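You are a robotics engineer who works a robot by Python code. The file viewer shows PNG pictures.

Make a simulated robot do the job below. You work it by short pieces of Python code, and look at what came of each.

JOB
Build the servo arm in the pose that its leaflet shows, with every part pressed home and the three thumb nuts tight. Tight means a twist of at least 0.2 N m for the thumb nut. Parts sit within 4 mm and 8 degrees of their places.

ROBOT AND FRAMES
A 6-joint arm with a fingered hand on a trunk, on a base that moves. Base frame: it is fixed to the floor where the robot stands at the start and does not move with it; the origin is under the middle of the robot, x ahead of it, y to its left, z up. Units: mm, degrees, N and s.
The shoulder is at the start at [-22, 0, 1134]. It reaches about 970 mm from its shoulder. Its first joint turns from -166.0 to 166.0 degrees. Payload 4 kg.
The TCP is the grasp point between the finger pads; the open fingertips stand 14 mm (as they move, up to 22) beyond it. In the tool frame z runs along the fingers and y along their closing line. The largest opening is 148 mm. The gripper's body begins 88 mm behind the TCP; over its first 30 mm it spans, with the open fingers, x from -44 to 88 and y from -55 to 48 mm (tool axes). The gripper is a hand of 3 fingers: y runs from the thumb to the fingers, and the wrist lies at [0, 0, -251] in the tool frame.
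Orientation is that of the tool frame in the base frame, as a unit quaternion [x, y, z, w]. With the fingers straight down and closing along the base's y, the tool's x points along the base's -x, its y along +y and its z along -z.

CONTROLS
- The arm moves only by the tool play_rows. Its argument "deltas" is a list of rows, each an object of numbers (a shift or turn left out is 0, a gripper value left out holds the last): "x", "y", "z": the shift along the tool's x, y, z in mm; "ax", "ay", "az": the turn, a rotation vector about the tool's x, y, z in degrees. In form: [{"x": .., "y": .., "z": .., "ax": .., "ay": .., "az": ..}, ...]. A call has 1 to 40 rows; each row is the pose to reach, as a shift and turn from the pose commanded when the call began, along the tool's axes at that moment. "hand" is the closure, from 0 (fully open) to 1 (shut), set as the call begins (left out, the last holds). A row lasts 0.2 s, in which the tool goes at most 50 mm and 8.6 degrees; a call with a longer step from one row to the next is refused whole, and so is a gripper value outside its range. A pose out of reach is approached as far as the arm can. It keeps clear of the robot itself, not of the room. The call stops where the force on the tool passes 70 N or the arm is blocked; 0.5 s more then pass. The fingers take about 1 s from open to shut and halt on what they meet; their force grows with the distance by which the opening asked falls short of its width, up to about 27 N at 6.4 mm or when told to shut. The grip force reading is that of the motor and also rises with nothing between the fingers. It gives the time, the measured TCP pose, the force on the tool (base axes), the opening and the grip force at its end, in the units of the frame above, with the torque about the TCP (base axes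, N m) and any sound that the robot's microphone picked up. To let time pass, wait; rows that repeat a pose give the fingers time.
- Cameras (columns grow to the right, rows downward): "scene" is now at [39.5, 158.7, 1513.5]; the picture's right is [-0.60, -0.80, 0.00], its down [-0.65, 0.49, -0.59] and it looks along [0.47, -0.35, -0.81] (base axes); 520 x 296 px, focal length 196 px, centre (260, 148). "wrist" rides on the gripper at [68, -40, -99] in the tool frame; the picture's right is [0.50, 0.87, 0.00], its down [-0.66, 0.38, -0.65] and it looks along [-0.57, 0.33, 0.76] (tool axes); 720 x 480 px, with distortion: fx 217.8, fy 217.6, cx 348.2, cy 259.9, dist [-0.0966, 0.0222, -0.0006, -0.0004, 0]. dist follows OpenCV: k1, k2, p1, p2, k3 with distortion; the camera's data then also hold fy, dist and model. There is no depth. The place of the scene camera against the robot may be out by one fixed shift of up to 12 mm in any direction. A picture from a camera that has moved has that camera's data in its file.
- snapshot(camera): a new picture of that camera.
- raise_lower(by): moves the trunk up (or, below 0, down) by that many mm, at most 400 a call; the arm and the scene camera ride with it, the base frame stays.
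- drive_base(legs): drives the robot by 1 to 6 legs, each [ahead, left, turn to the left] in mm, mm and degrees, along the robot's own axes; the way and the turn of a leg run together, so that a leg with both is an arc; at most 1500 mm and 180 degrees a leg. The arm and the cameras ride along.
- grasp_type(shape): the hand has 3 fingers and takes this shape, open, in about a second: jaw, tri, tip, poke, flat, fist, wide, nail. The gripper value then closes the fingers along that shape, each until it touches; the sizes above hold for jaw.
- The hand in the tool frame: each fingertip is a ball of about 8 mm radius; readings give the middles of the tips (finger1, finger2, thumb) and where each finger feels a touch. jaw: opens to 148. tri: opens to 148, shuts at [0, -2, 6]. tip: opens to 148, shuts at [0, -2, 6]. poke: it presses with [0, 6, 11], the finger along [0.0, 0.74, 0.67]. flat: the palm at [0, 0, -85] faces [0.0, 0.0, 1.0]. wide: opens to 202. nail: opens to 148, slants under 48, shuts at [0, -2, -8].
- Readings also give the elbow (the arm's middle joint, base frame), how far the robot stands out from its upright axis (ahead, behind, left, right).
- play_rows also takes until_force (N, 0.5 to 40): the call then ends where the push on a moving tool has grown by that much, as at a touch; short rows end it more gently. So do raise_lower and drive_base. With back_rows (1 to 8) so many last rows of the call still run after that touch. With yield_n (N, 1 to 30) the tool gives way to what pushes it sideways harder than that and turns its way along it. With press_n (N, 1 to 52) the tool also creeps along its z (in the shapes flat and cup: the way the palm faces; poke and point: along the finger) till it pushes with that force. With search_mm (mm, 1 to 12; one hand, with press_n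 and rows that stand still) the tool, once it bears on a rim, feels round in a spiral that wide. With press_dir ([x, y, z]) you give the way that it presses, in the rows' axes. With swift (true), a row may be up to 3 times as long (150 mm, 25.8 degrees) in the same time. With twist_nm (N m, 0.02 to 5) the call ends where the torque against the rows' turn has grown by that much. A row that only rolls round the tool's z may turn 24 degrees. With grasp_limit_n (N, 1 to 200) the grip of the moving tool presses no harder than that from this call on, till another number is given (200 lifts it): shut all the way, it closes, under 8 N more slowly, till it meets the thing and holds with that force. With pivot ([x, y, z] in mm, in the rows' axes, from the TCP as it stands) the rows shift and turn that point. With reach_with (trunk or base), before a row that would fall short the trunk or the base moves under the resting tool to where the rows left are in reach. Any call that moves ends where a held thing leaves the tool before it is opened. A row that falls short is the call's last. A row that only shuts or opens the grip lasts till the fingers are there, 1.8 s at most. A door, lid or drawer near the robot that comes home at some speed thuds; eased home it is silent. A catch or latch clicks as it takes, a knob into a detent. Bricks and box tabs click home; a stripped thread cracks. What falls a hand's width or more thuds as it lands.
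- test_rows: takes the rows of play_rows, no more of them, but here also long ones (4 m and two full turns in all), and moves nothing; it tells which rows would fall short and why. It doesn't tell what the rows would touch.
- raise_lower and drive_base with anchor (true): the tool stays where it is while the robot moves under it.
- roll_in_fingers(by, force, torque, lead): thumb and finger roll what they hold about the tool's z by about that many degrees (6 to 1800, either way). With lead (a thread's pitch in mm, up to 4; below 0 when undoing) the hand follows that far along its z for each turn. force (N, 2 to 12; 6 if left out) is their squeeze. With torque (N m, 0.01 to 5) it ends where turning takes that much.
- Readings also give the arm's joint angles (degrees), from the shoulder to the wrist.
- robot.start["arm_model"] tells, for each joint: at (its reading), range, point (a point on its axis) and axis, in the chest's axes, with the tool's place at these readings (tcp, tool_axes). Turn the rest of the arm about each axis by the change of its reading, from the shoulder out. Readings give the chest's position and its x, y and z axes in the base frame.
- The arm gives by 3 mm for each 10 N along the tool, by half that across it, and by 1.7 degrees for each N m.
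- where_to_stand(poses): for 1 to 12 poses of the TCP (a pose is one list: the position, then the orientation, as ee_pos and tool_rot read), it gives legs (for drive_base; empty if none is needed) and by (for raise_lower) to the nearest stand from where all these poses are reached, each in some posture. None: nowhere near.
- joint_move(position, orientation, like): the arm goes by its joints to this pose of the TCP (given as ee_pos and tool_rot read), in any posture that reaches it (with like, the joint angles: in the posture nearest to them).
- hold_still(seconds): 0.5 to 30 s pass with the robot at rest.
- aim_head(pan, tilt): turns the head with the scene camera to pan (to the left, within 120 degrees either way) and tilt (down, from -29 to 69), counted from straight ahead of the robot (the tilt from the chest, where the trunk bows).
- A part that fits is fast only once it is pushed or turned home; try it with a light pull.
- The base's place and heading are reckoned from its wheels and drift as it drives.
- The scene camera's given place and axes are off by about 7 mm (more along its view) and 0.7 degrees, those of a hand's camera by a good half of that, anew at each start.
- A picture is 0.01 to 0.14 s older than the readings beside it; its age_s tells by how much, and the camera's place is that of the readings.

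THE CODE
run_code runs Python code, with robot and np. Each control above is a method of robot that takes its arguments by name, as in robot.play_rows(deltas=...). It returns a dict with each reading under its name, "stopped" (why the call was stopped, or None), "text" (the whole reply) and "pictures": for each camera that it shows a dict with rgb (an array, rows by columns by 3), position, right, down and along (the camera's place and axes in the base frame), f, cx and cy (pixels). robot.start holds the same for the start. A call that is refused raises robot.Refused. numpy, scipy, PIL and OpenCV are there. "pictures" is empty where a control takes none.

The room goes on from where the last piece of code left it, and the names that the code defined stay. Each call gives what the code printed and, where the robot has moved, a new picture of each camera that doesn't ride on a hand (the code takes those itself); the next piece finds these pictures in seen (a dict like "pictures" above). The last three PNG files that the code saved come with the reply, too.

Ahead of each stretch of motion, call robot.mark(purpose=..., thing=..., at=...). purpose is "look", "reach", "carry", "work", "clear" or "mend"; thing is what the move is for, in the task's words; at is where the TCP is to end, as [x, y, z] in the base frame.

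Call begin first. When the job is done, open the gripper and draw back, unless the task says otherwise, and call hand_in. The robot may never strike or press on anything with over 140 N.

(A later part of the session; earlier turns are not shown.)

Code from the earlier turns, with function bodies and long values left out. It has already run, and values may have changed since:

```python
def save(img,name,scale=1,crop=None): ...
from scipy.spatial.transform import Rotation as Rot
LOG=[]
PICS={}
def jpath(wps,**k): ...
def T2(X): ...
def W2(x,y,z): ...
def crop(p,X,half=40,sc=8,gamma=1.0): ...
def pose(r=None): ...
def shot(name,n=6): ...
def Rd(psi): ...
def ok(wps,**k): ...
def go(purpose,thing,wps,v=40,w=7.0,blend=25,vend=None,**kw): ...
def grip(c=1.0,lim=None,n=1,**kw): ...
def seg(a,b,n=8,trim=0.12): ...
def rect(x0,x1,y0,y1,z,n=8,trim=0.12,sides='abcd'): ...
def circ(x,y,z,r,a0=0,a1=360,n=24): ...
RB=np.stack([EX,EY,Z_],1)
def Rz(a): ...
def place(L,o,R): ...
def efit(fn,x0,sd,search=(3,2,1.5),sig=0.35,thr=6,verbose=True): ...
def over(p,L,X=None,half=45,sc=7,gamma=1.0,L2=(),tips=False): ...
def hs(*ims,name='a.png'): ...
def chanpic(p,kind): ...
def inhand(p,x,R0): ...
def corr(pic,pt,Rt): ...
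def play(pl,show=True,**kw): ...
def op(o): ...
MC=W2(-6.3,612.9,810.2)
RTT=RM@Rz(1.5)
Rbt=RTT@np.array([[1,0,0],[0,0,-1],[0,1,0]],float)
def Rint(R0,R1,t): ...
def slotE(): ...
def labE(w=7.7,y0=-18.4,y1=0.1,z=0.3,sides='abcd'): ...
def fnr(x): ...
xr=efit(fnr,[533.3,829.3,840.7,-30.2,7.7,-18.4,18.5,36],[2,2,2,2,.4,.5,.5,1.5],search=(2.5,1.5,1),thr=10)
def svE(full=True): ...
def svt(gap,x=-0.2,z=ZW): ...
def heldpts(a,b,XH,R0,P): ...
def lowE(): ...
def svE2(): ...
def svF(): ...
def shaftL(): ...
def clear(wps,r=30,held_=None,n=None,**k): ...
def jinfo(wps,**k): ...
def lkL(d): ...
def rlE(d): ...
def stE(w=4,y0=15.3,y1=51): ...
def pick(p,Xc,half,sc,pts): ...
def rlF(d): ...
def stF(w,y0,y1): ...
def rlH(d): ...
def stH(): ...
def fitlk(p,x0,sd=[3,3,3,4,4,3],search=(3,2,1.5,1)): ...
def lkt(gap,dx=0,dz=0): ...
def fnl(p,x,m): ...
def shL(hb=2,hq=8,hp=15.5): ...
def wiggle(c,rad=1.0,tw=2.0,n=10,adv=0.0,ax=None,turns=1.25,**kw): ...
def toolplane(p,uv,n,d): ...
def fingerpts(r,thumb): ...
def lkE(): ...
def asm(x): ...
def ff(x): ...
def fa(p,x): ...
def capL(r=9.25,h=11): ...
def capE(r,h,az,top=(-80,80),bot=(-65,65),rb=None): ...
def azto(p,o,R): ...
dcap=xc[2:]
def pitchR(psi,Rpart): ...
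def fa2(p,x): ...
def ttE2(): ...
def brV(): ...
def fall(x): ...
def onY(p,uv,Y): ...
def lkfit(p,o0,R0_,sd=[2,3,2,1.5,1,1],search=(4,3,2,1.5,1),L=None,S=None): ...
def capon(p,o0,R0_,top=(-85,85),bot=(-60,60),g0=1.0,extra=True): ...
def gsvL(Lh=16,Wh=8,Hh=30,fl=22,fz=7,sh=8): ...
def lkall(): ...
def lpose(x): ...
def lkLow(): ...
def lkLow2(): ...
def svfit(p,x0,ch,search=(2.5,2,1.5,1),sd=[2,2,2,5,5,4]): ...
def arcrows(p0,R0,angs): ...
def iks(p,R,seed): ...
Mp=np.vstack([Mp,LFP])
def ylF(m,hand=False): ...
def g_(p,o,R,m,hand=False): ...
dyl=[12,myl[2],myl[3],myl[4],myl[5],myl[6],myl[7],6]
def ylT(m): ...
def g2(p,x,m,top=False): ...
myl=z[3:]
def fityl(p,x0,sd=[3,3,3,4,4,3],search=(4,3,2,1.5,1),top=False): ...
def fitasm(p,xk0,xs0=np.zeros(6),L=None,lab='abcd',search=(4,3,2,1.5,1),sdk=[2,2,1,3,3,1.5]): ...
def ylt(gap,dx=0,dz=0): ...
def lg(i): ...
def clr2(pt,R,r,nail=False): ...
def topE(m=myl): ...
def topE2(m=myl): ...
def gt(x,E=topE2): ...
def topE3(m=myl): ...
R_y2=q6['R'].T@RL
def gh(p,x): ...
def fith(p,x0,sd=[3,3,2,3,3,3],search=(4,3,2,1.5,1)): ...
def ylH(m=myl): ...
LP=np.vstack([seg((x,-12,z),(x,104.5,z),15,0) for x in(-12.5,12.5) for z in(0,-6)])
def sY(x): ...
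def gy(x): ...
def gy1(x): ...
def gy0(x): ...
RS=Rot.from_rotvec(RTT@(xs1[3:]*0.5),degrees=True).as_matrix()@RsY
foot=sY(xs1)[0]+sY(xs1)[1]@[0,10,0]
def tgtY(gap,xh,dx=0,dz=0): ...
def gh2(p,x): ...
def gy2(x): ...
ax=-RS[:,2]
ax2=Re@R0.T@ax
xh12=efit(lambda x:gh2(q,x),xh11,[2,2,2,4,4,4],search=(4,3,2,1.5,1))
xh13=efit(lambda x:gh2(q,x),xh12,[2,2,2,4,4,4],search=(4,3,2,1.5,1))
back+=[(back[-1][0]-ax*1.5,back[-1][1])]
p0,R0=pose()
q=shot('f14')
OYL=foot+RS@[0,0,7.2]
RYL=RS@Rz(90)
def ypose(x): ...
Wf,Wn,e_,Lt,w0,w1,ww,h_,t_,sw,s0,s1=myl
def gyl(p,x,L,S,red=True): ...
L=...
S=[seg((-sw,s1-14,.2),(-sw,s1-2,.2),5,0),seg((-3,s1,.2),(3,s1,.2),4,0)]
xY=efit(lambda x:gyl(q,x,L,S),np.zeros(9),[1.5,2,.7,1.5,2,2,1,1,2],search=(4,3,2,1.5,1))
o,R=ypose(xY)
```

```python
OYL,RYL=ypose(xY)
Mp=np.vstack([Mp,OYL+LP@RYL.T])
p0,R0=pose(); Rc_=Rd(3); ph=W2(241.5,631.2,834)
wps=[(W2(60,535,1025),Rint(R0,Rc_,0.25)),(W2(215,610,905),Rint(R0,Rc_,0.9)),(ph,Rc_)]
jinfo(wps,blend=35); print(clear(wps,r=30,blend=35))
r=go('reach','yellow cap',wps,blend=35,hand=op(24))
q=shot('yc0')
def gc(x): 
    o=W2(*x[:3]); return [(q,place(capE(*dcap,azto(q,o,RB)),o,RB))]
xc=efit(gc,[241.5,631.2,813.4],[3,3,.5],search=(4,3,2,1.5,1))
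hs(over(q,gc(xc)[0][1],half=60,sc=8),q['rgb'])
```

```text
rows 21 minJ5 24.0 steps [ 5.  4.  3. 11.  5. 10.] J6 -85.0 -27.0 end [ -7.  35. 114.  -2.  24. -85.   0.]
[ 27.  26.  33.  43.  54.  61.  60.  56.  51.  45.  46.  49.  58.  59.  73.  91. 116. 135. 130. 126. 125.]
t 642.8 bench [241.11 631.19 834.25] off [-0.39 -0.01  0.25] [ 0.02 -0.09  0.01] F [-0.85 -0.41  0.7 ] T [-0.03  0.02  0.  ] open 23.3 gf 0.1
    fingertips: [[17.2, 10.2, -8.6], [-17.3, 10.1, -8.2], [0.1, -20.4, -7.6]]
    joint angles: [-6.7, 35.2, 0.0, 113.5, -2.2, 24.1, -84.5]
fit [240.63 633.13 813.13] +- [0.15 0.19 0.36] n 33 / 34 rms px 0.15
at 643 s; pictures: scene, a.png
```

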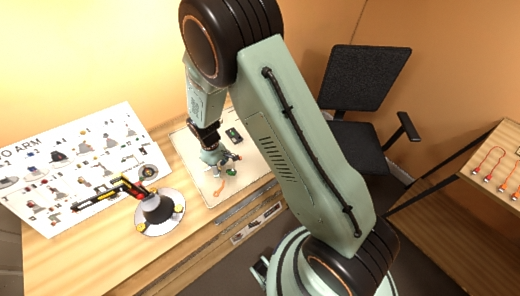

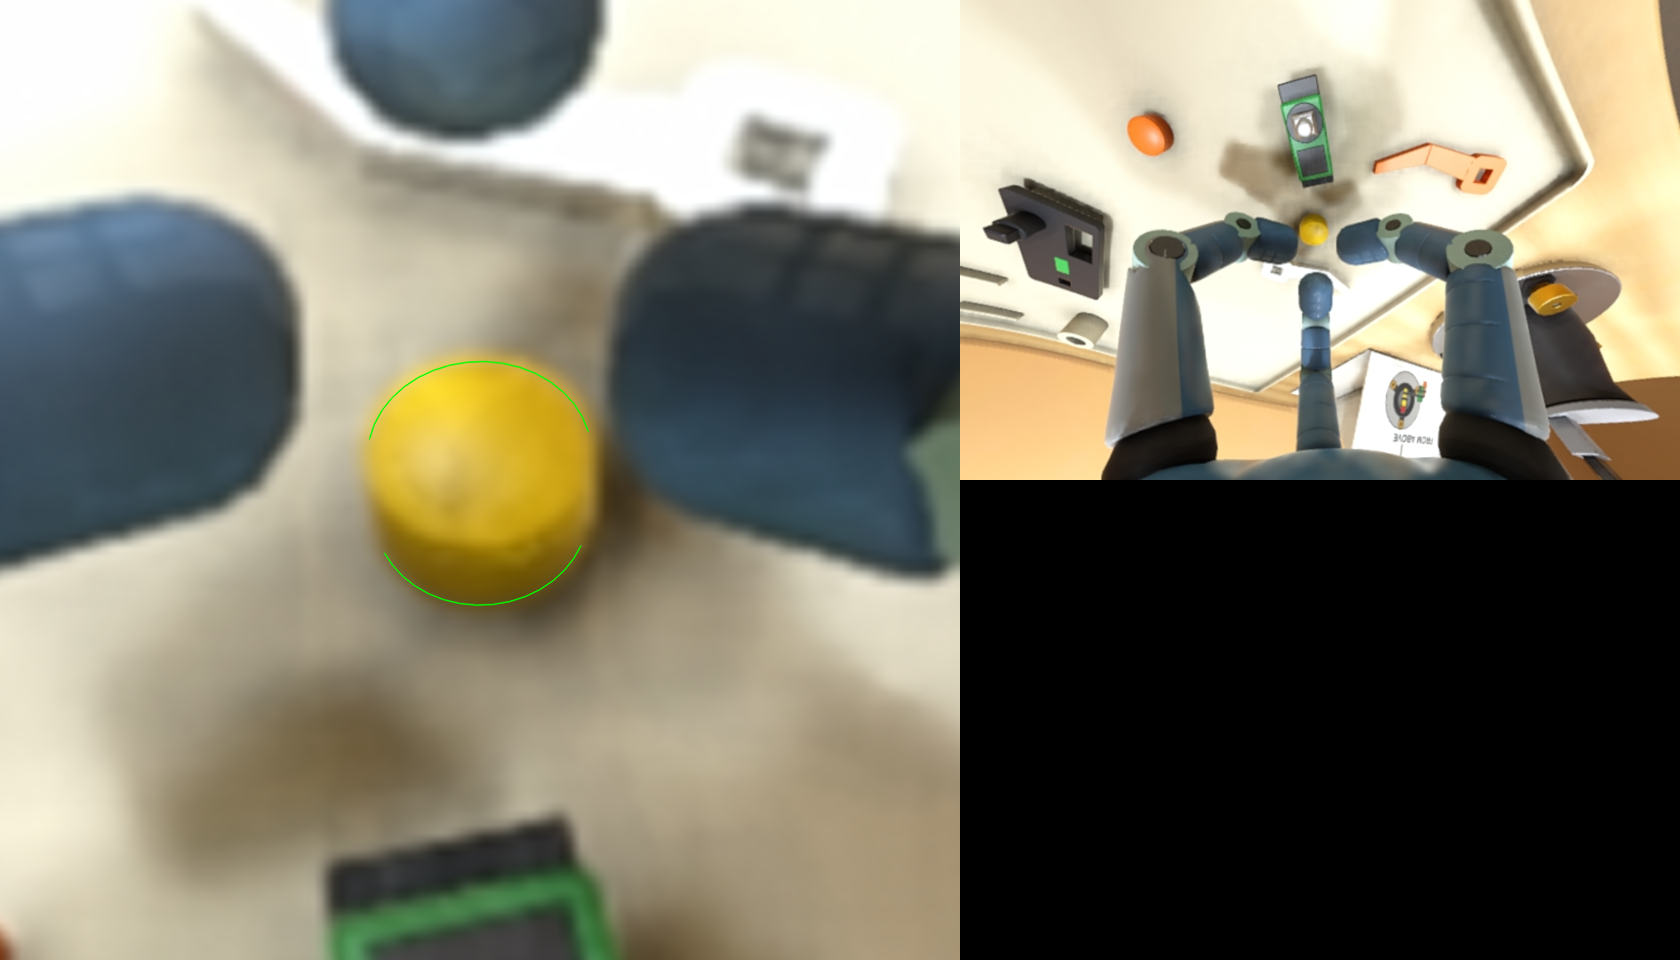

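```python
def down_to(q,pg,Rg,zs,F=3):
    pc,Rc=corr(q,pg,Rg); p0,R0=pose(); dz=pc[2]-pg[2]; pl=[]
    for z in zs:
        s=min(1,(q['tcp'][2]-z)/12); pl.append((np.r_[p0[:2]*(1-s)+pc[:2]*s,z+dz],Rint(R0,Rc,s)))
    return play(pl,until_force=F)
robot.mark(purpose='reach',thing='yellow cap',at=[float(v) for v in W2(xc[0],xc[1],804)])
r=down_to(q,W2(xc[0],xc[1],804),Rc_,(829,824,819,814,810,807,805,803.5,802,801))
r=grip(1.0,lim=7,n=1)
q=shot('yc1')
R_c=np.diag([1.,-1,-1])
def gch(p,x):
    o,R=inhand(p,x,R_c); return [(chanpic(p,'y'),place(capE(*dcap,azto(p,o,R),top=None,bot=(-45,45))+[circ(0,0,-0.6,dcap[0],azto(p,o,R)+a0,azto(p,o,R)+a1,6) for a0,a1 in((105,140),(220,255))],o,R))]
xch=efit(lambda x:gch(q,x),[0,0,-9.7,0,0,0],[1,1,1,1,1,.01],search=(3,2,1.5,1))
hs(over(q,gch(q,xch)[0][1],half=45,sc=9))
```

```text
t 645.1 bench [241.09 634.5  805.94] off [0.44 0.92 0.57] [ 0.11 -0.15  0.04] F [ 0.01 -0.1   0.7 ] T [0.03 0.06 0.02] open 23.8 gf 0.0
    fingertips: [[17.2, 10.2, -8.6], [-17.3, 10.1, -8.2], [0.1, -20.4, -7.6]]
    touch: [-, [-28.1, 16.5, -4.2], -]
    joint angles: [-6.6, 39.2, 0.0, 112.2, -2.5, 21.3, -84.3]
    stopped in row 9: the force on the tool changed by as much as was asked; the commanded pose now lies on the row's line, as far along as the tool got
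t 646.1 bench [240.73 634.59 805.52] off [0.08 1.   0.15] [ 0.06 -0.17  0.09] F [0.75 0.4  0.2 ] T [ 0.   -0.01 -0.01] open 15.0 gf 4.9
    mean force: [-0.13, -0.17, 0.26]
    fingertips: [[12.7, 8.0, -8.3], [-12.0, 6.7, -8.6], [-0.2, -14.9, -8.3]]
    touch: [[9.2, 3.8, -7.6], [-7.2, 4.0, -7.4], [1.7, -8.7, -8.1]]
    joint angles: [-6.7, 39.3, 0.0, 112.1, -2.6, 21.4, -84.2]
fit [  1.32  -0.63 -10.35   0.07  -0.18   0.  ] +- [0.22 0.16 0.33 0.97 0.96 0.01] n 28 / 28 rms px 0.11
at 646 s; pictures: scene, a.png
```

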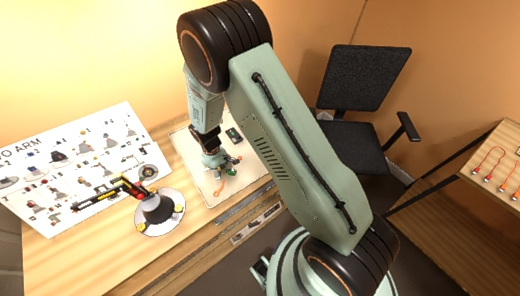

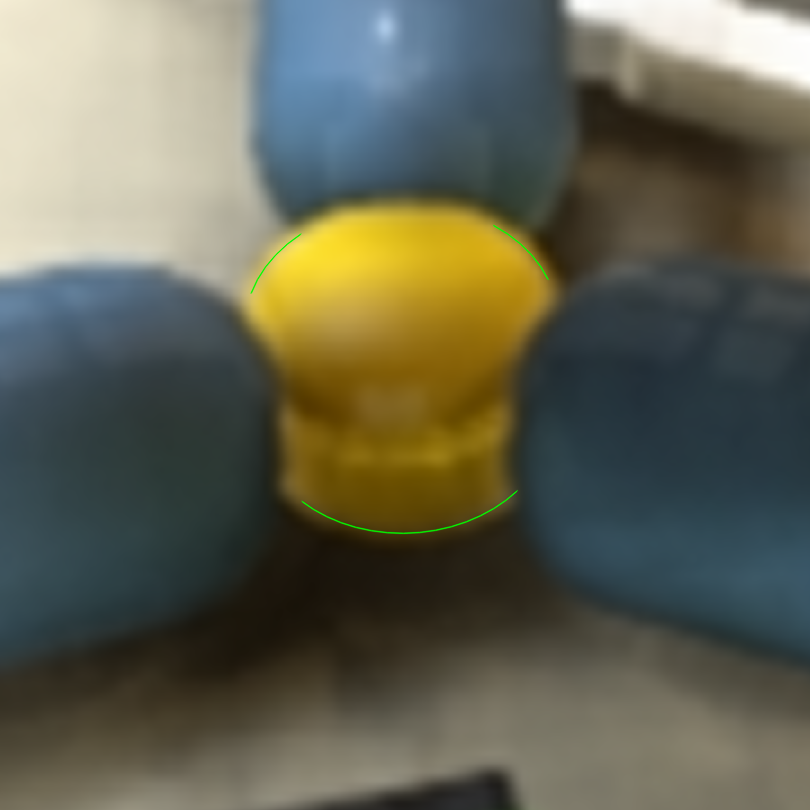

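```python
RF=RYL@Rz(-90)
Rm=pitchR(3,RF); xcap=np.array([0,0,-8.6])
pt=OYL+RF[:,2]*26-Rm@xcap
p0,R0=pose()
wps=[(p0+[0,0,30],R0),(W2(190,590,935),Rint(R0,Rm,0.2)),(pt+W2(50,-35,-15),Rint(R0,Rm,0.9)),(pt,Rm)]
jinfo(wps,blend=30); print(clear(wps,r=15,blend=30))
r=go('carry','yellow cap',wps,blend=30,grasp_limit_n=9)
q=shot('yc2')
xch2=efit(lambda x:gch(q,x),[0,0,-8.6,0,0,0],[.4,.4,2,1,1,.01],search=(3,2,1.5,1))
save(q['rgb'],'b.png',2)
hs(over(q,gch(q,xch2)[0][1]+place(lkL(dyl)+[circ(0,0,6.8,3)]+stF(sw,s0,s1),OYL,RYL),X=OYL,half=75,sc=8,gamma=.7))
```

```text
rows 17 minJ5 12.0 steps [ 6.  7.  7. 34. 10. 38.] J6 -85.0 80.0 end [ -66.   40.  130. -110.   95.   76.    0.]
[129. 133. 131. 130. 130. 119. 104.  91.  77.  67.  56.  48.  43.  35.  18.  12.   8.]
would fall short: row 10, 11 (row 10: joint 3 at its end (1 is at the shoulder); short by 20.0 mm and 7.0 degrees; another posture of the arm reaches the last pose; with reach_with the robot looks for a place from which the rows are in reach)
fingertips at the last pose, as now bent (base frame): [[562.0, -51.0, 1038.0], [561.0, -49.0, 1063.0], [557.0, -72.0, 1053.0]]
Traceback (most recent call last):
  File "code235", line 7, in <module>
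    r=go('carry','yellow cap',wps,blend=30,grasp_limit_n=9)
  File "code28", line 87, in go
    if not ok(wps,v=v,w=w,blend=blend): raise RuntimeError('not in reach')
                                        ^^^^^^^^^^^^^^^^^^^^^^^^^^^^^^^^^^
RuntimeError: not in reach
at 646 s; pictures: scene
```

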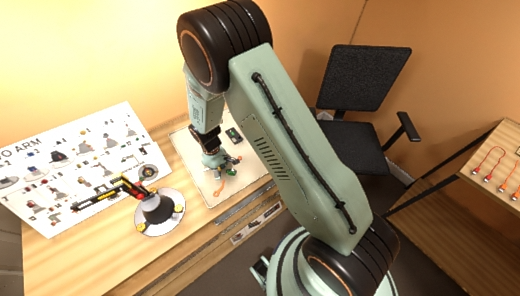

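```python
def carrypath(pt,Rm,up=30,m1=(150,590,950,0.05),m2=(45,540,None,0.55)):
    p0,R0=pose(); z2=T2(pt)[2]-25 if m2[2] is None else m2[2]
    return [(p0+[0,0,up],R0),(W2(*m1[:3]),Rint(R0,Rm,m1[3])),(W2(m2[0],m2[1],z2),Rint(R0,Rm,m2[3])),(pt-Rm[:,2]*18,Rint(R0,Rm,0.96)),(pt,Rm)]
for m1,m2 in (((150,590,950,0.05),(45,540,None,0.55)),((150,580,950,0.1),(30,530,None,0.6)),((160,600,960,0.1),(50,545,None,0.6))):
    wps=carrypath(pt,Rm,30,m1,m2); jinfo(wps,blend=30); print(jpath(wps,blend=30)[:,2].max(),clear(wps,r=15,blend=30),ok(wps,blend=30))
```

```text
rows 19 minJ5 22.0 steps [ 6.  5.  5. 22.  9. 26.] J6 -85.0 76.0 end [ -66.   40.  130. -110.   95.   76.    0.]
140.13697914867427 [129. 130. 122. 117. 101.  85.  76.  64.  52.  40.  35.  32.  28.  25.  19.  20.  22.  17.   8.] True
rows 19 minJ5 20.0 steps [ 7.  5.  4. 23.  9. 27.] J6 -85.0 76.0 end [ -66.   40.  130. -110.   95.   76.    0.]
140.40081781556188 [129. 130. 122. 116. 106.  90.  78.  63.  49.  40.  35.  36.  33.  27.  23.  23.  21.  17.   8.] True
rows 19 minJ5 21.0 steps [ 6.  5.  5. 25.  9. 29.] J6 -85.0 76.0 end [ -66.   40.  130. -110.   95.   76.    0.]
141.69282167007785 [129. 131. 127. 125. 109.  94.  83.  72.  59.  46.  38.  32.  28.  23.  18.  20.  20.  17.   8.] True
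at 646 s; pictures: scene
```

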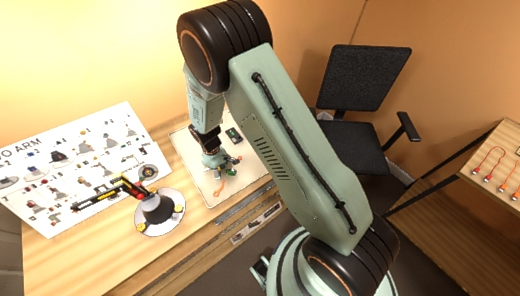

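```python
wps=carrypath(pt,Rm,30,(135,585,950,0.03),(30,540,None,0.5))
jinfo(wps,blend=30,v=36,w=6); print(clear(wps,r=15,blend=30,v=36,w=6))
r=go('carry','yellow cap',wps,blend=30,v=36,w=6,grasp_limit_n=9)
q=shot('yc2')
xch2=efit(lambda x:gch(q,x),[0,0,-8.6,0,0,0],[.4,.4,2,1,1,.01],search=(3,2,1.5,1))
save(q['rgb'],'b.png',2)
hs(over(q,gch(q,xch2)[0][1]+place(lkL(dyl)+[circ(0,0,6.8,3)]+stF(sw,s0,s1),OYL,RYL),X=OYL,half=75,sc=8,gamma=.7))
```

```text
rows 22 minJ5 23.0 steps [ 5.  4.  4. 17.  7. 20.] J6 -85.0 76.0 end [ -66.   40.  130. -110.   95.   76.    0.]
[128. 129. 119. 112. 101.  83.  69.  62.  49.  39.  27.  23.  24.  24.  23.  20.  17.  18.  21.  22.  16.   8.]
t 650.9 bench [ -14.8   571.26 1050.4 ] off [ 0.69  0.26 -1.15] [-0.3   0.09  0.31] F [-0.85  0.29 -0.3 ] T [ 0.01 -0.03 -0.04] open 14.5 gf 6.4
    fingertips: [[13.2, 6.4, -8.9], [-12.1, 5.4, -8.9], [1.1, -15.0, -9.5]]
    touch: [[8.9, 2.9, -9.5], [-7.3, 3.3, -8.4], [0.9, -9.8, -9.2]]
    joint angles: [-65.3, 39.6, 0.0, 130.4, -110.5, 95.0, 76.6]
fit [ 0.24 -0.2  -9.66  0.02 -0.15 -0.  ] +- [0.3  0.18 0.46 0.98 0.99 0.01] n 15 / 28 rms px 0.21
at 651 s; pictures: scene, b.png, a.png
```

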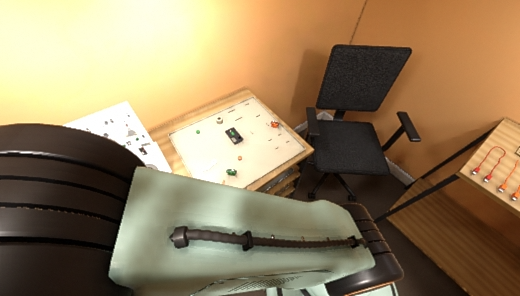

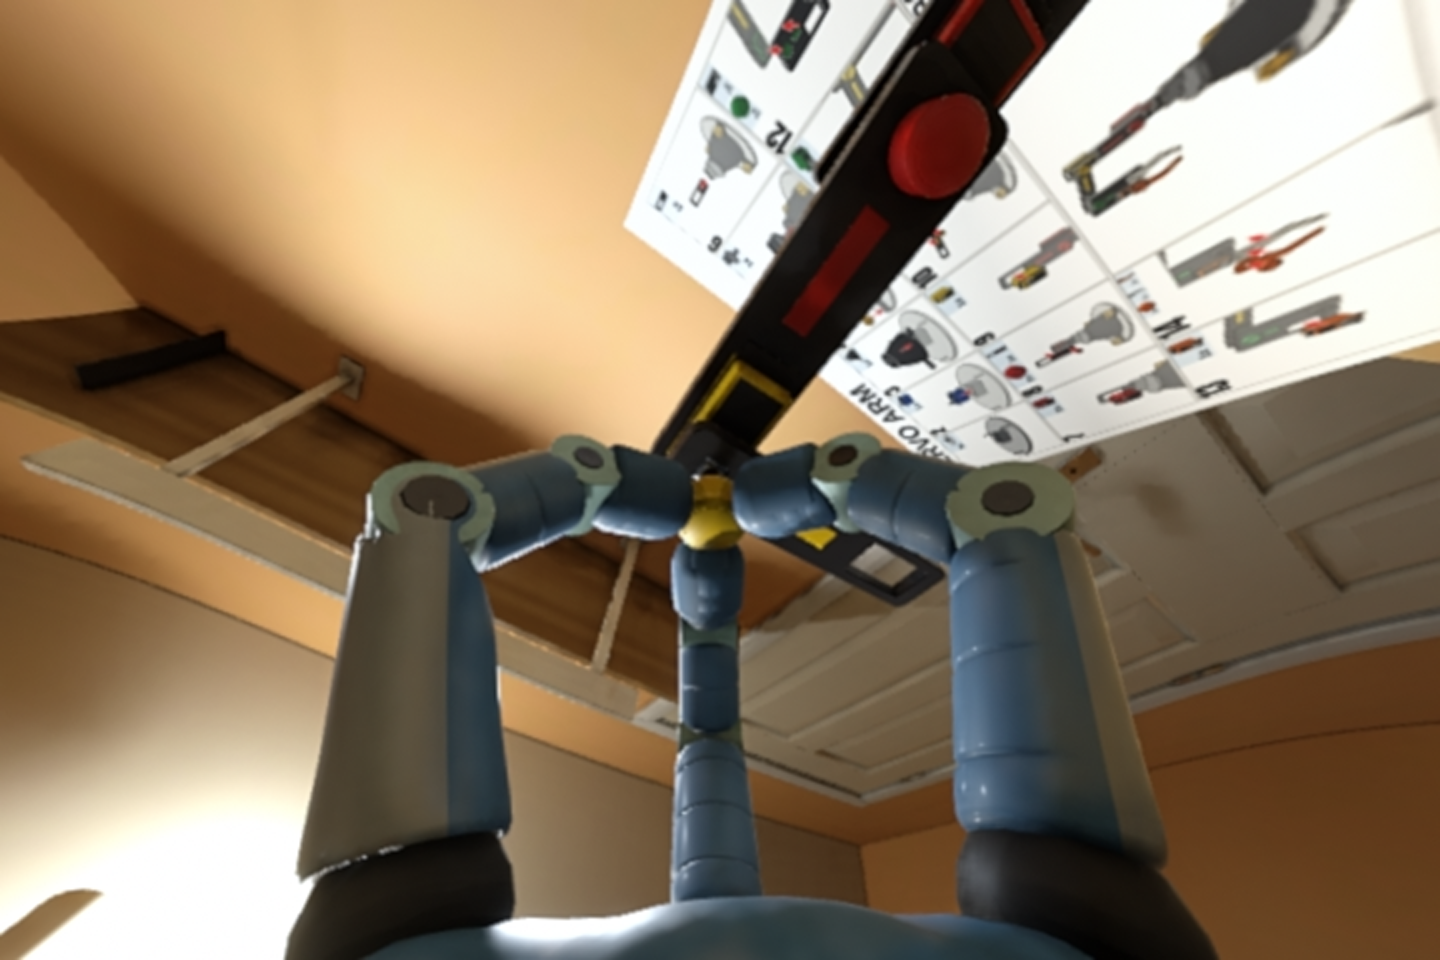

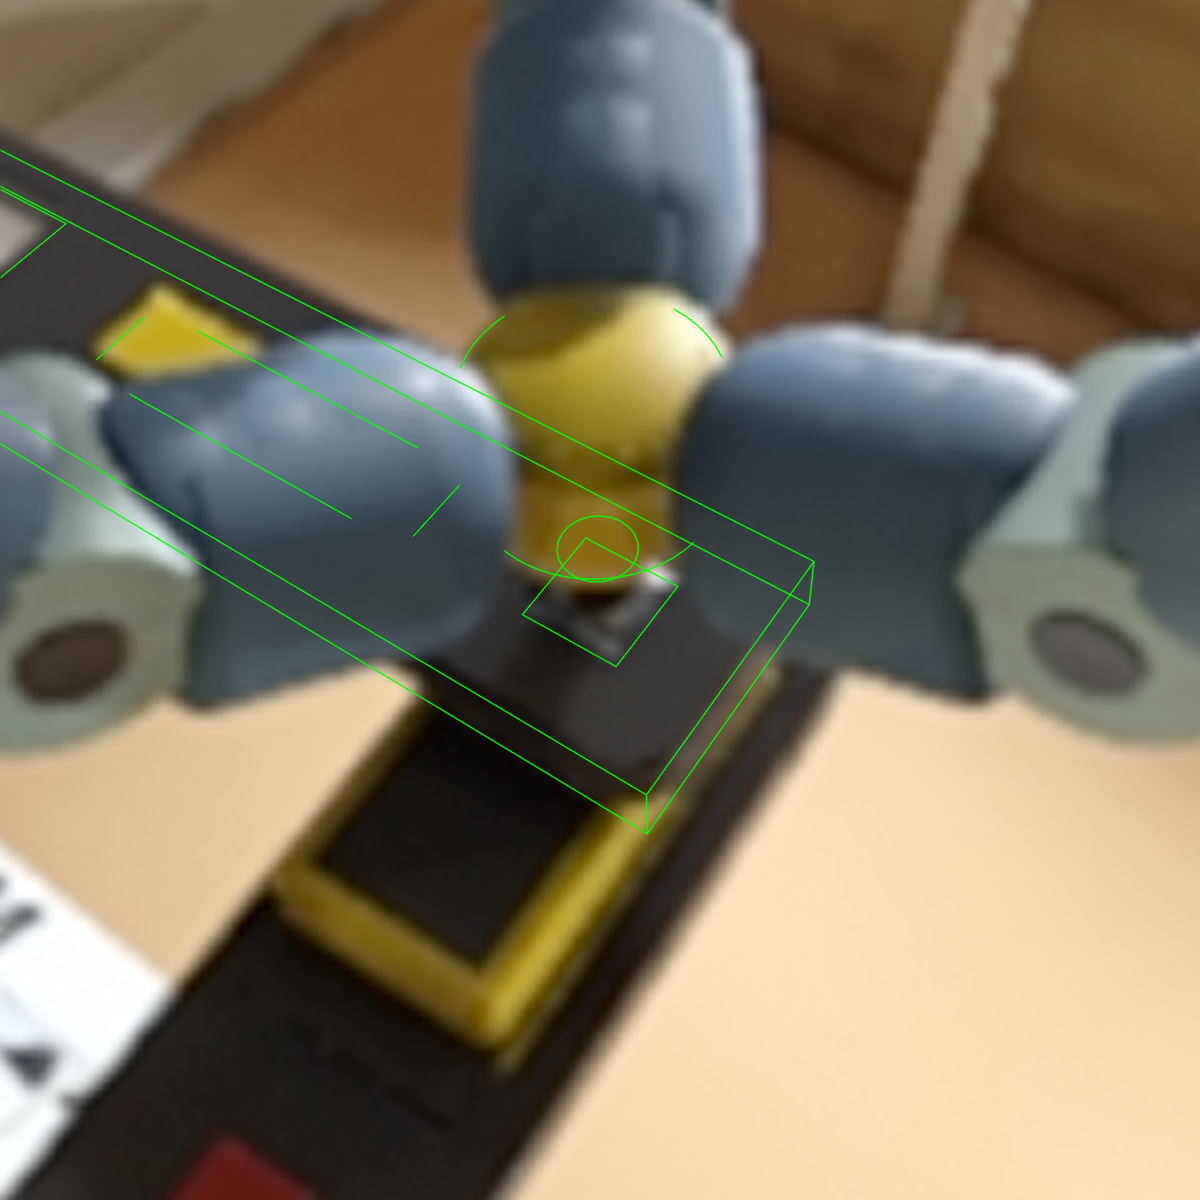

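```python
q14=PICS['f14']
def parts(x):
    o,R=ypose(x[:6]); Rr=R@Rz(-90)@Rot.from_rotvec(x[6:9],degrees=True).as_matrix()
    return o,R,o-Rr@[0,10,7.2+x[9]],Rr,o-Rr@[0,95.4,17.2+x[9]]
def g14(x):
    o,R,os_,Rr,ol=parts(x); return [(q14,place(L,o,R)),(chanpic(q14,'y'),place(S,o,R)+place(labE(xr[4],xr[5],xr[5]+xr[6],sides='a'),os_,Rr)),(chanpic(q14,'r'),place(lkE()[1],ol,Rr))]
Lb=[seg((12.6,45,-.4),(12.6,100,-.4),12,0),seg((-12.5,68,-t_),(-12.5,100,-t_),8,0),seg((-6,w0,0),(3,w0,0),5,0),seg((-ww,w0+2,0),(-ww,w1-8,0),6,0),seg((ww,w0+6,-t_),(ww,w1-4,-t_),6,0)]
Sb=[seg((sw,s1-9,.2),(sw,s1-2,.2),4,0),seg((-2,s1,.2),(3,s1,.2),4,0)]
def gb(x):
    o,R,os_,Rr,ol=parts(x); return [(q,place(Lb,o,R)),(chanpic(q,'y'),place(Sb,o,R)+place([seg((-6,xr[5],.3),(6,xr[5],.3),6,0),seg((xr[4],-17,.3),(xr[4],-5,.3),6,0),seg((-xr[4],-17,.3),(-xr[4],-5,.3),6,0)],os_,Rr)),(chanpic(q,'r'),place(lkE()[1],ol,Rr))]
xb_=efit(gb,[0,0,1.7,0,0,0,0,0,0,0],[1.5,1.5,1.5,1.5,2,2,1,1,2,.3],search=(4,3,2,1.5,1))
xj=efit(lambda x:gb(x)+g14(x),[0,0,1.,0,0,0,0,0,0,0],[2,3,2,1.5,2,2,1,1,2,.3],search=(4,3,2,1.5,1))
for x in (xb_,xj): print(RTT.T@(ypose(x)[0]-MC))
o,R=ypose(xb_)
hs(over(q,sum([l for _,l in gb(xb_)],[])+place(rect(-4,4,-4,4,0,2,0),o,R),X=OYL,half=100,sc=5,gamma=.7),over(q,sum([l for _,l in gb(xj)],[]),X=OYL,half=100,sc=5,gamma=.7))
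```

```text
fit [-0.48 -1.2   0.42  0.86  0.71 -0.51  0.02 -0.65  1.53  0.05] +- [0.3  0.53 0.19 0.52 0.17 0.39 0.71 0.73 0.28 0.27] n 78 / 91 rms px 0.15
fit [ 0.89 -1.45  0.54  0.58  0.19  0.04 -0.02  0.62  0.53  0.24] +- [0.1  0.21 0.08 0.4  0.07 0.16 0.41 0.64 0.2  0.25] n 159 / 183 rms px 0.24
[ -5.73 -26.36 242.26]
[ -4.37 -26.61 242.38]
at 651 s; pictures: a.png
```

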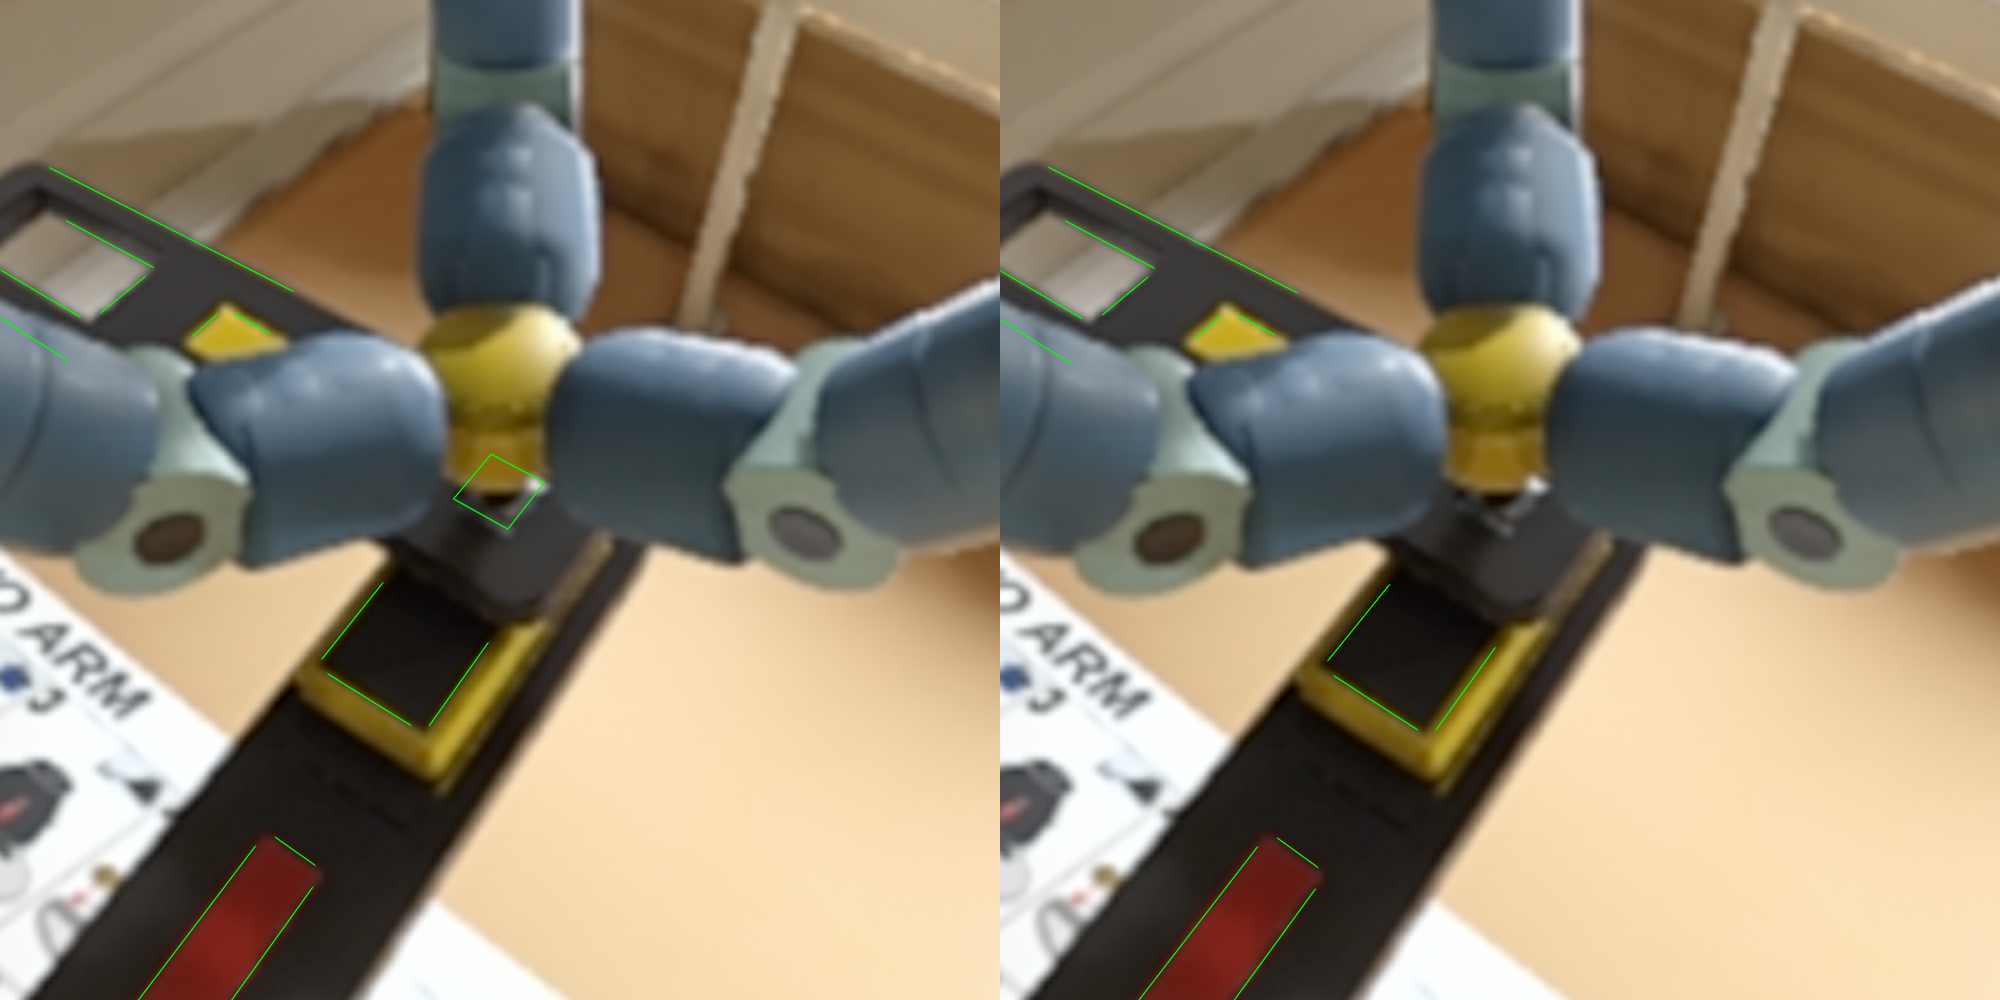

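```python
oP,RP=ypose(xb_); RF=RP@Rz(-90); nz=RF[:,2]; Rm=pitchR(3,RF); xcap=np.array([0.1,-0.1,-9.5])
def capT(h): return oP+nz*(h+9.7)-Rm@xcap,Rm     # h: gap between the cap's underside and the link
print('now',RF.T@(q['tcp']+q['R']@xcap-oP))
P=[corr(q,*capT(h)) for h in (13,10.5,8.5,6.8,5.3,4,2.8)]
robot.mark(purpose='carry',thing='yellow cap',at=[float(v) for v in capT(0)[0]])
r=play(P,until_force=2.5)
q=shot('yc3')
xb3=efit(gb,xb_,[1.5,4,.5,2,1,1,.5,.5,.5,.1],search=(5,4,3,2,1.5,1))
o,R=ypose(xb3); print(RTT.T@(o-MC),'cap rel',RF.T@(q['tcp']+q['R']@xcap-o))
hs(over(q,sum([l for _,l in gb(xb3)],[]),X=OYL,half=100,sc=5,gamma=.7),crop(q,o,35,14,.6)[0])
```

```text
now [ 1.57 -0.86 25.46]
t 652.7 bench [ -14.93  583.97 1053.22] off [ 0.59 -0.02  0.07] [-0.21 -0.04  0.13] F [-0.94 -0.53 -0.9 ] T [-0.02  0.02  0.01] open 14.5 gf 5.7
    fingertips: [[13.2, 6.4, -8.9], [-12.8, 5.8, -8.8], [1.1, -15.0, -9.5]]
    touch: [[8.9, 3.2, -9.5], [-6.7, 2.9, -9.6], [1.0, -9.6, -8.3]]
    joint angles: [-63.7, 40.4, 0.0, 128.4, -111.4, 95.7, 76.2]
fit [-1.05 -0.67  0.95  0.61  0.57 -0.68  0.33 -0.95  1.59  0.06] +- [0.22 0.38 0.14 0.41 0.16 0.34 0.42 0.44 0.24 0.1 ] n 77 / 91 rms px 0.14
[ -6.31 -25.82 242.79] cap rel [ 0.14  0.3  12.74]
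at 653 s; pictures: scene, a.png
```

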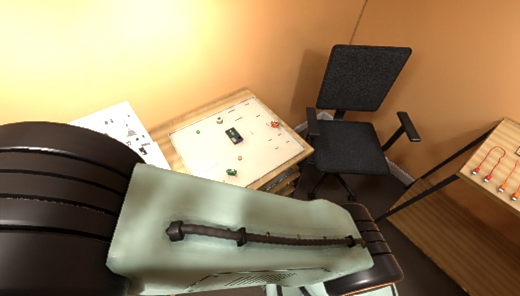

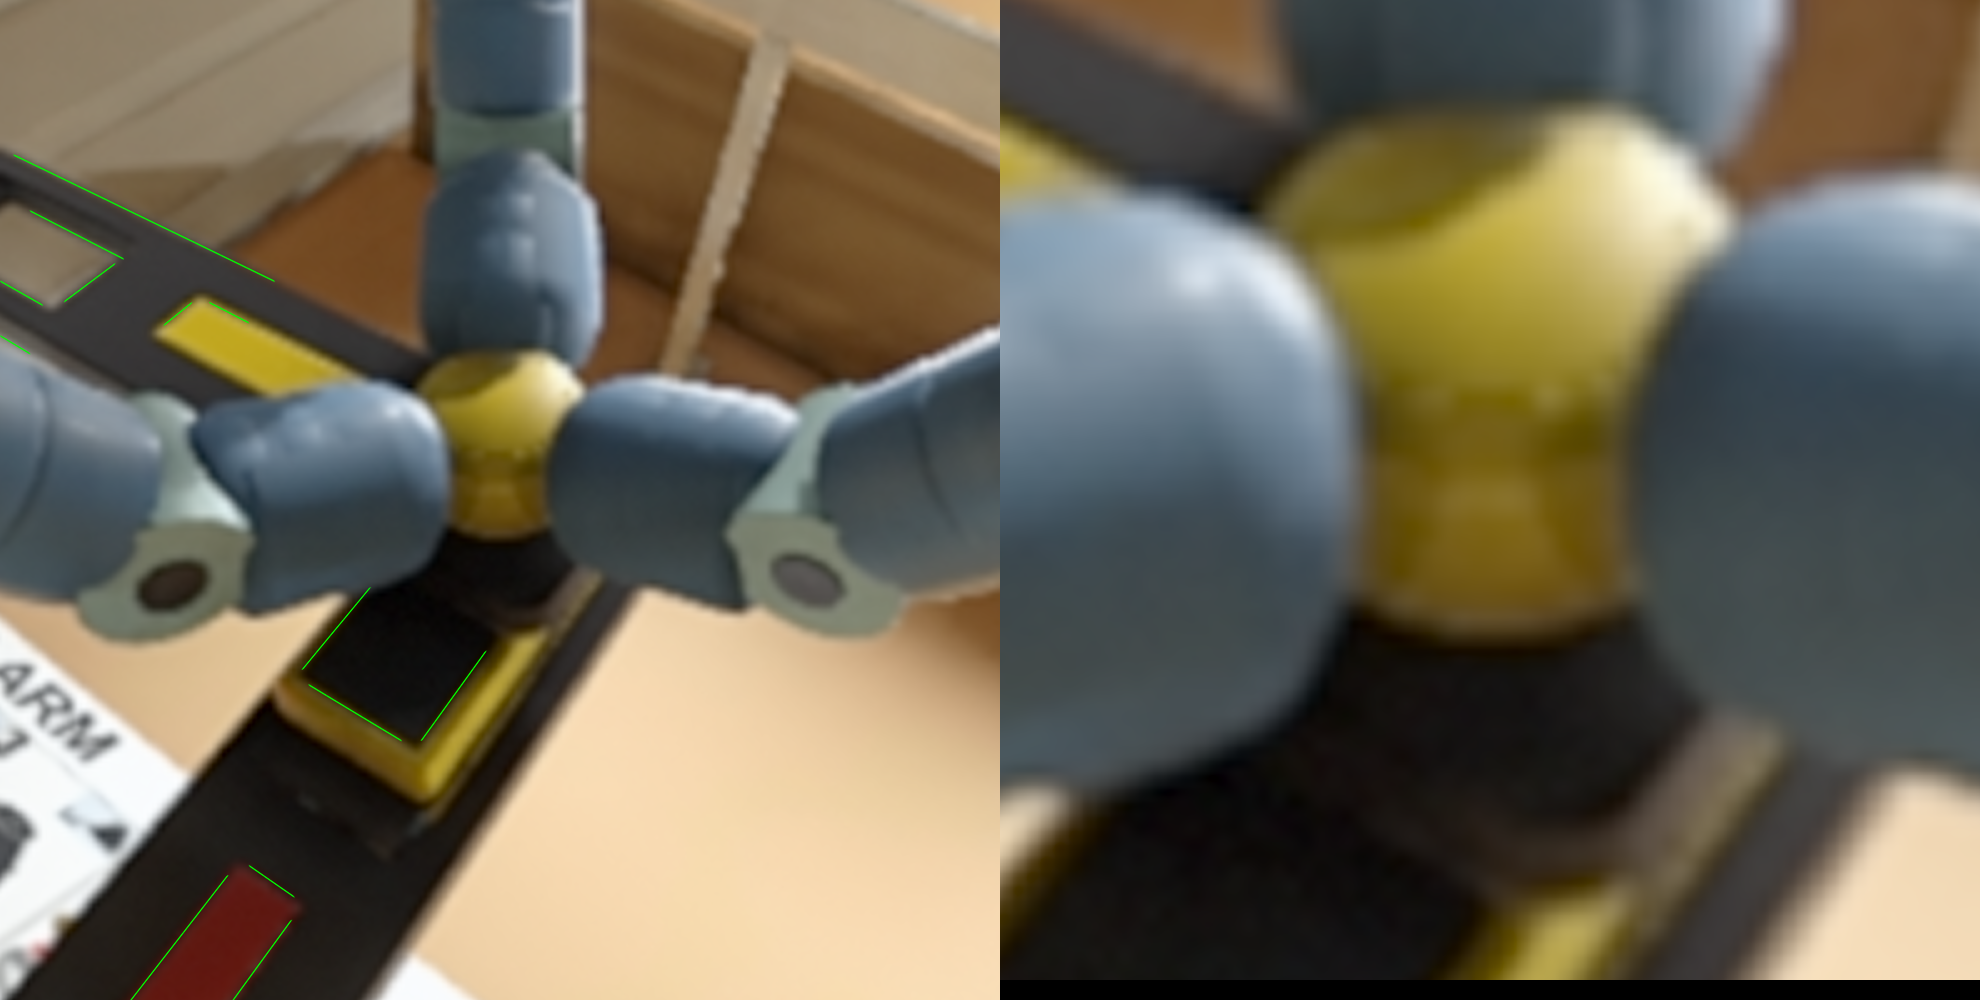

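```python
def pushrows(ax,lin,angs,more):
    p0,R0=pose(); pl=[(p0+ax*s,R0) for s in lin]
    pl+=arcrows(pl[-1][0],R0,angs); pe,Re=pl[-1]; ax2=Re@R0.T@ax
    return pl+[(pe+ax2*s,Re) for s in more],ax2
ax=-nz; pS,RS0=pose()
pl,ax2=pushrows(ax,(1.5,3),[1,2,3,3.9,4.7,5.3],(1,2,3,4,5,6,7))
robot.mark(purpose='work',thing='yellow cap',at=[float(v) for v in pl[-1][0]])
r=play(pl,until_force=5)
q=shot('yc4')
def leanx(x,a,extra=0):
    o,R=ypose(x); (o2,R2),=arcrows(o,R,[a]); y=x.copy(); y[:3]=RTT.T@(o2-OYL); y[3:6]=RTT.T@Rot.from_matrix(R2@RYL.T).as_rotvec(degrees=True); return y
xb4=efit(gb,leanx(xb3,6),[1.5,3,1,2,1,1,.5,.5,.5,.1],search=(6,5,4,3,2,1.5,1))
o,R=ypose(xb4); print(RTT.T@(o-MC),'cap rel',(R@Rz(-90)).T@(q['tcp']+q['R']@xcap-o))
hs(over(q,sum([l for _,l in gb(xb4)],[]),X=OYL,half=100,sc=5,gamma=.7),crop(q,o,35,14,.6)[0])
```

```text
t 656.2 bench [ -13.09  605.4  1056.66] off [ 0.09 -2.7   0.4 ] [-0.1  -0.02 -0.15] F [-0.4 -5.4 -0.1] T [-0.08 -0.02  0.02] open 15.0 gf 9.2
    fingertips: [[13.0, 5.5, -9.2], [-12.6, 7.2, -8.4], [1.1, -15.0, -9.5]]
    touch: [[7.9, 3.7, -8.1], [-7.1, 4.2, -9.1], [1.5, -10.4, -7.8]]
    joint angles: [-61.0, 36.2, 0.0, 127.8, -112.8, 88.2, 71.9]
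fit [-0.96 15.66  4.35 -5.85  0.49 -0.83  0.55 -1.13  1.49  0.09] +- [0.23 0.39 0.11 0.39 0.17 0.36 0.42 0.43 0.26 0.1 ] n 76 / 91 rms px 0.16
[ -6.21  -9.49 246.19] cap rel [0.12 0.18 8.02]
at 656 s; pictures: scene, a.png
```

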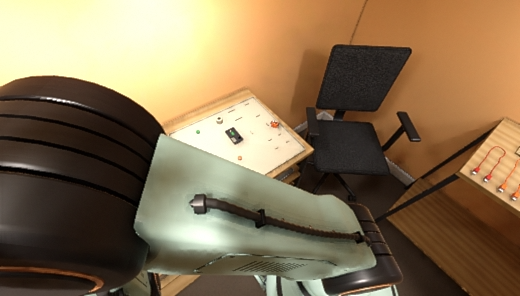

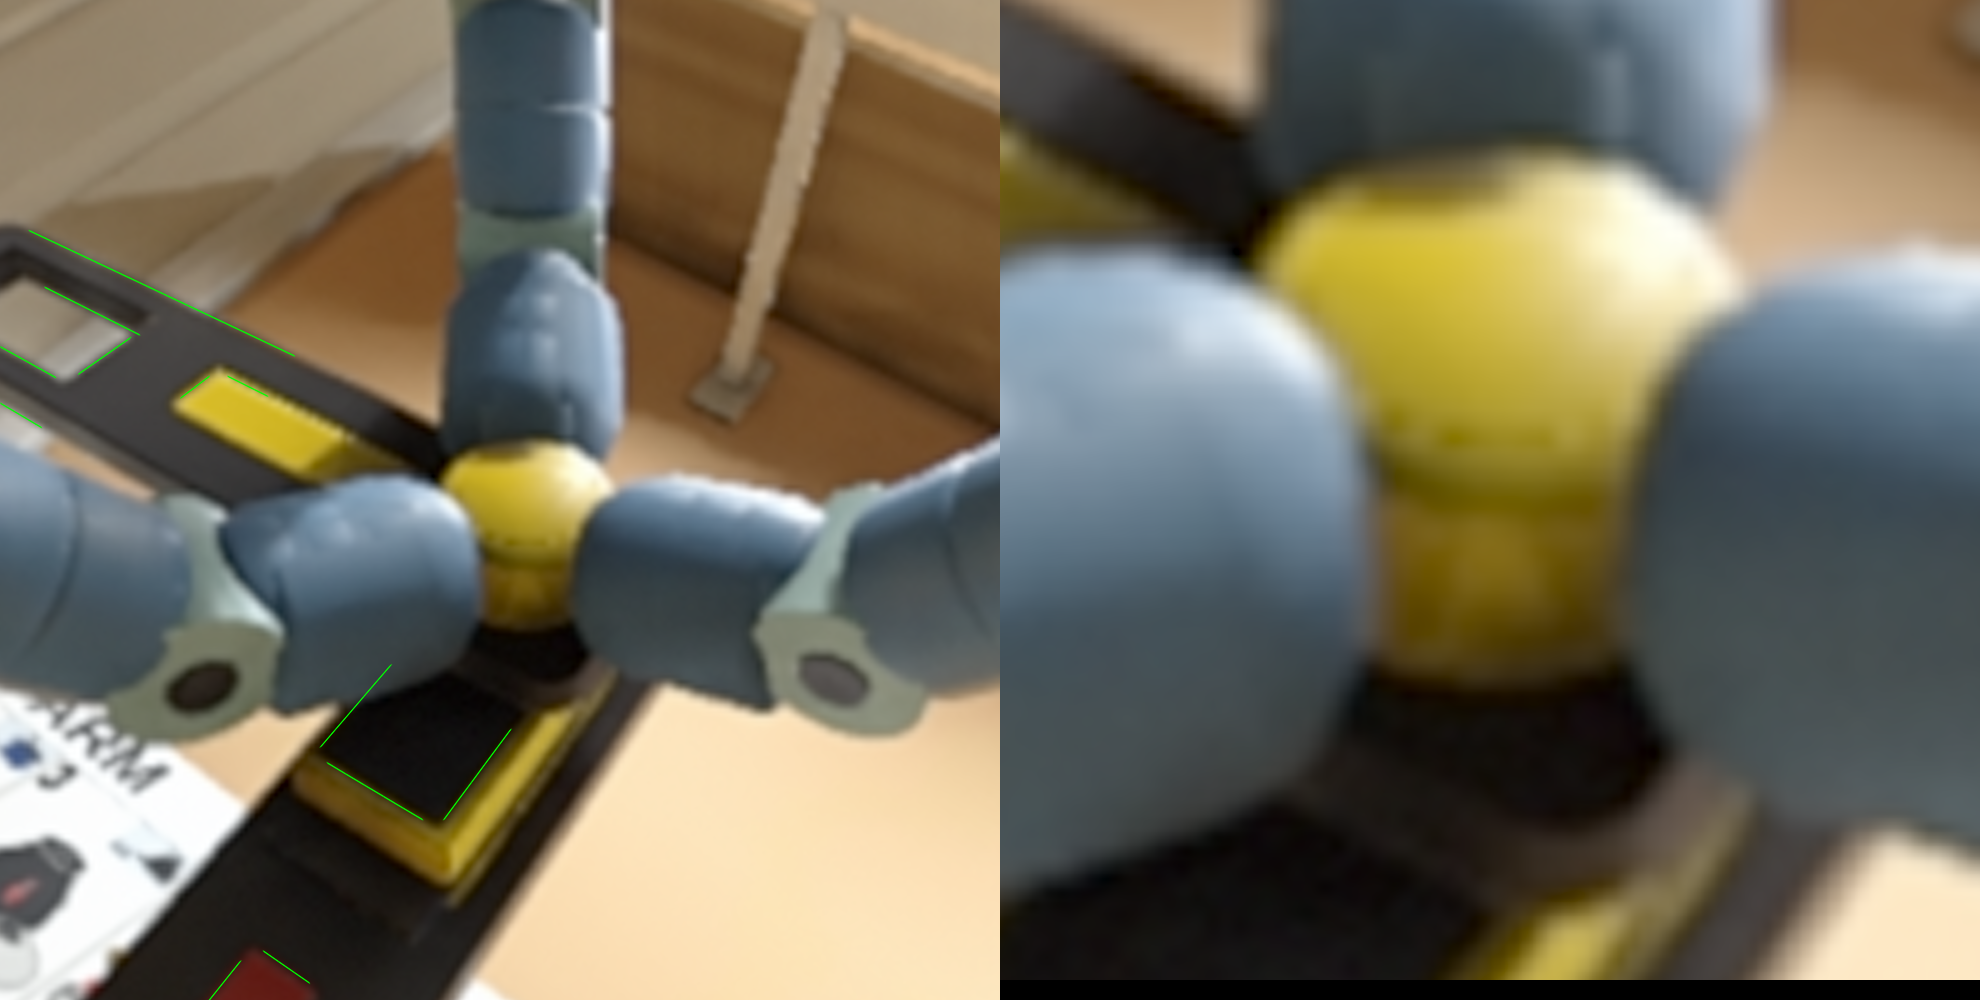

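```python
p0,R0=pose()
r=play([(p0+ax2*s,R0) for s in (0.6,1.2,1.8,2.4,3,3.6)],until_force=4)
q=shot('yc5')
xb5=efit(gb,xb4,[1.5,3,1,2,1,1,.5,.5,.5,.1],search=(5,4,3,2,1.5,1))
o,R=ypose(xb5); print(RTT.T@(o-MC),'cap rel',(R@Rz(-90)).T@(q['tcp']+q['R']@xcap-o))
hs(over(q,sum([l for _,l in gb(xb5)],[]),X=OYL,half=100,sc=5,gamma=.7),crop(q,o,35,14,.6)[0])
```

```text
t 657.8 bench [ -12.64  607.79 1056.47] off [ 0.15 -3.88  0.39] [-0.05  0.05 -0.06] F [ 0.22 -7.03  2.2 ] T [-0.04 -0.01  0.  ] open 15.3 gf 9.1
    fingertips: [[12.6, 7.4, -10.1], [-12.7, 6.5, -9.9], [1.1, -15.0, -9.5]]
    touch: [[8.2, 4.0, -7.4], [-7.1, 2.0, -9.9], [1.3, -9.4, -8.1]]
    joint angles: [-60.6, 36.2, 0.0, 127.7, -113.3, 88.1, 71.9]
fit [-0.58 17.38  5.02 -6.46  0.7  -0.74  0.78 -1.09  1.32  0.11] +- [0.22 0.4  0.11 0.39 0.15 0.34 0.42 0.42 0.25 0.1 ] n 77 / 91 rms px 0.18
[ -5.83  -7.77 246.86] cap rel [ 0.05 -0.24  7.31]
at 658 s; pictures: scene, a.png
```

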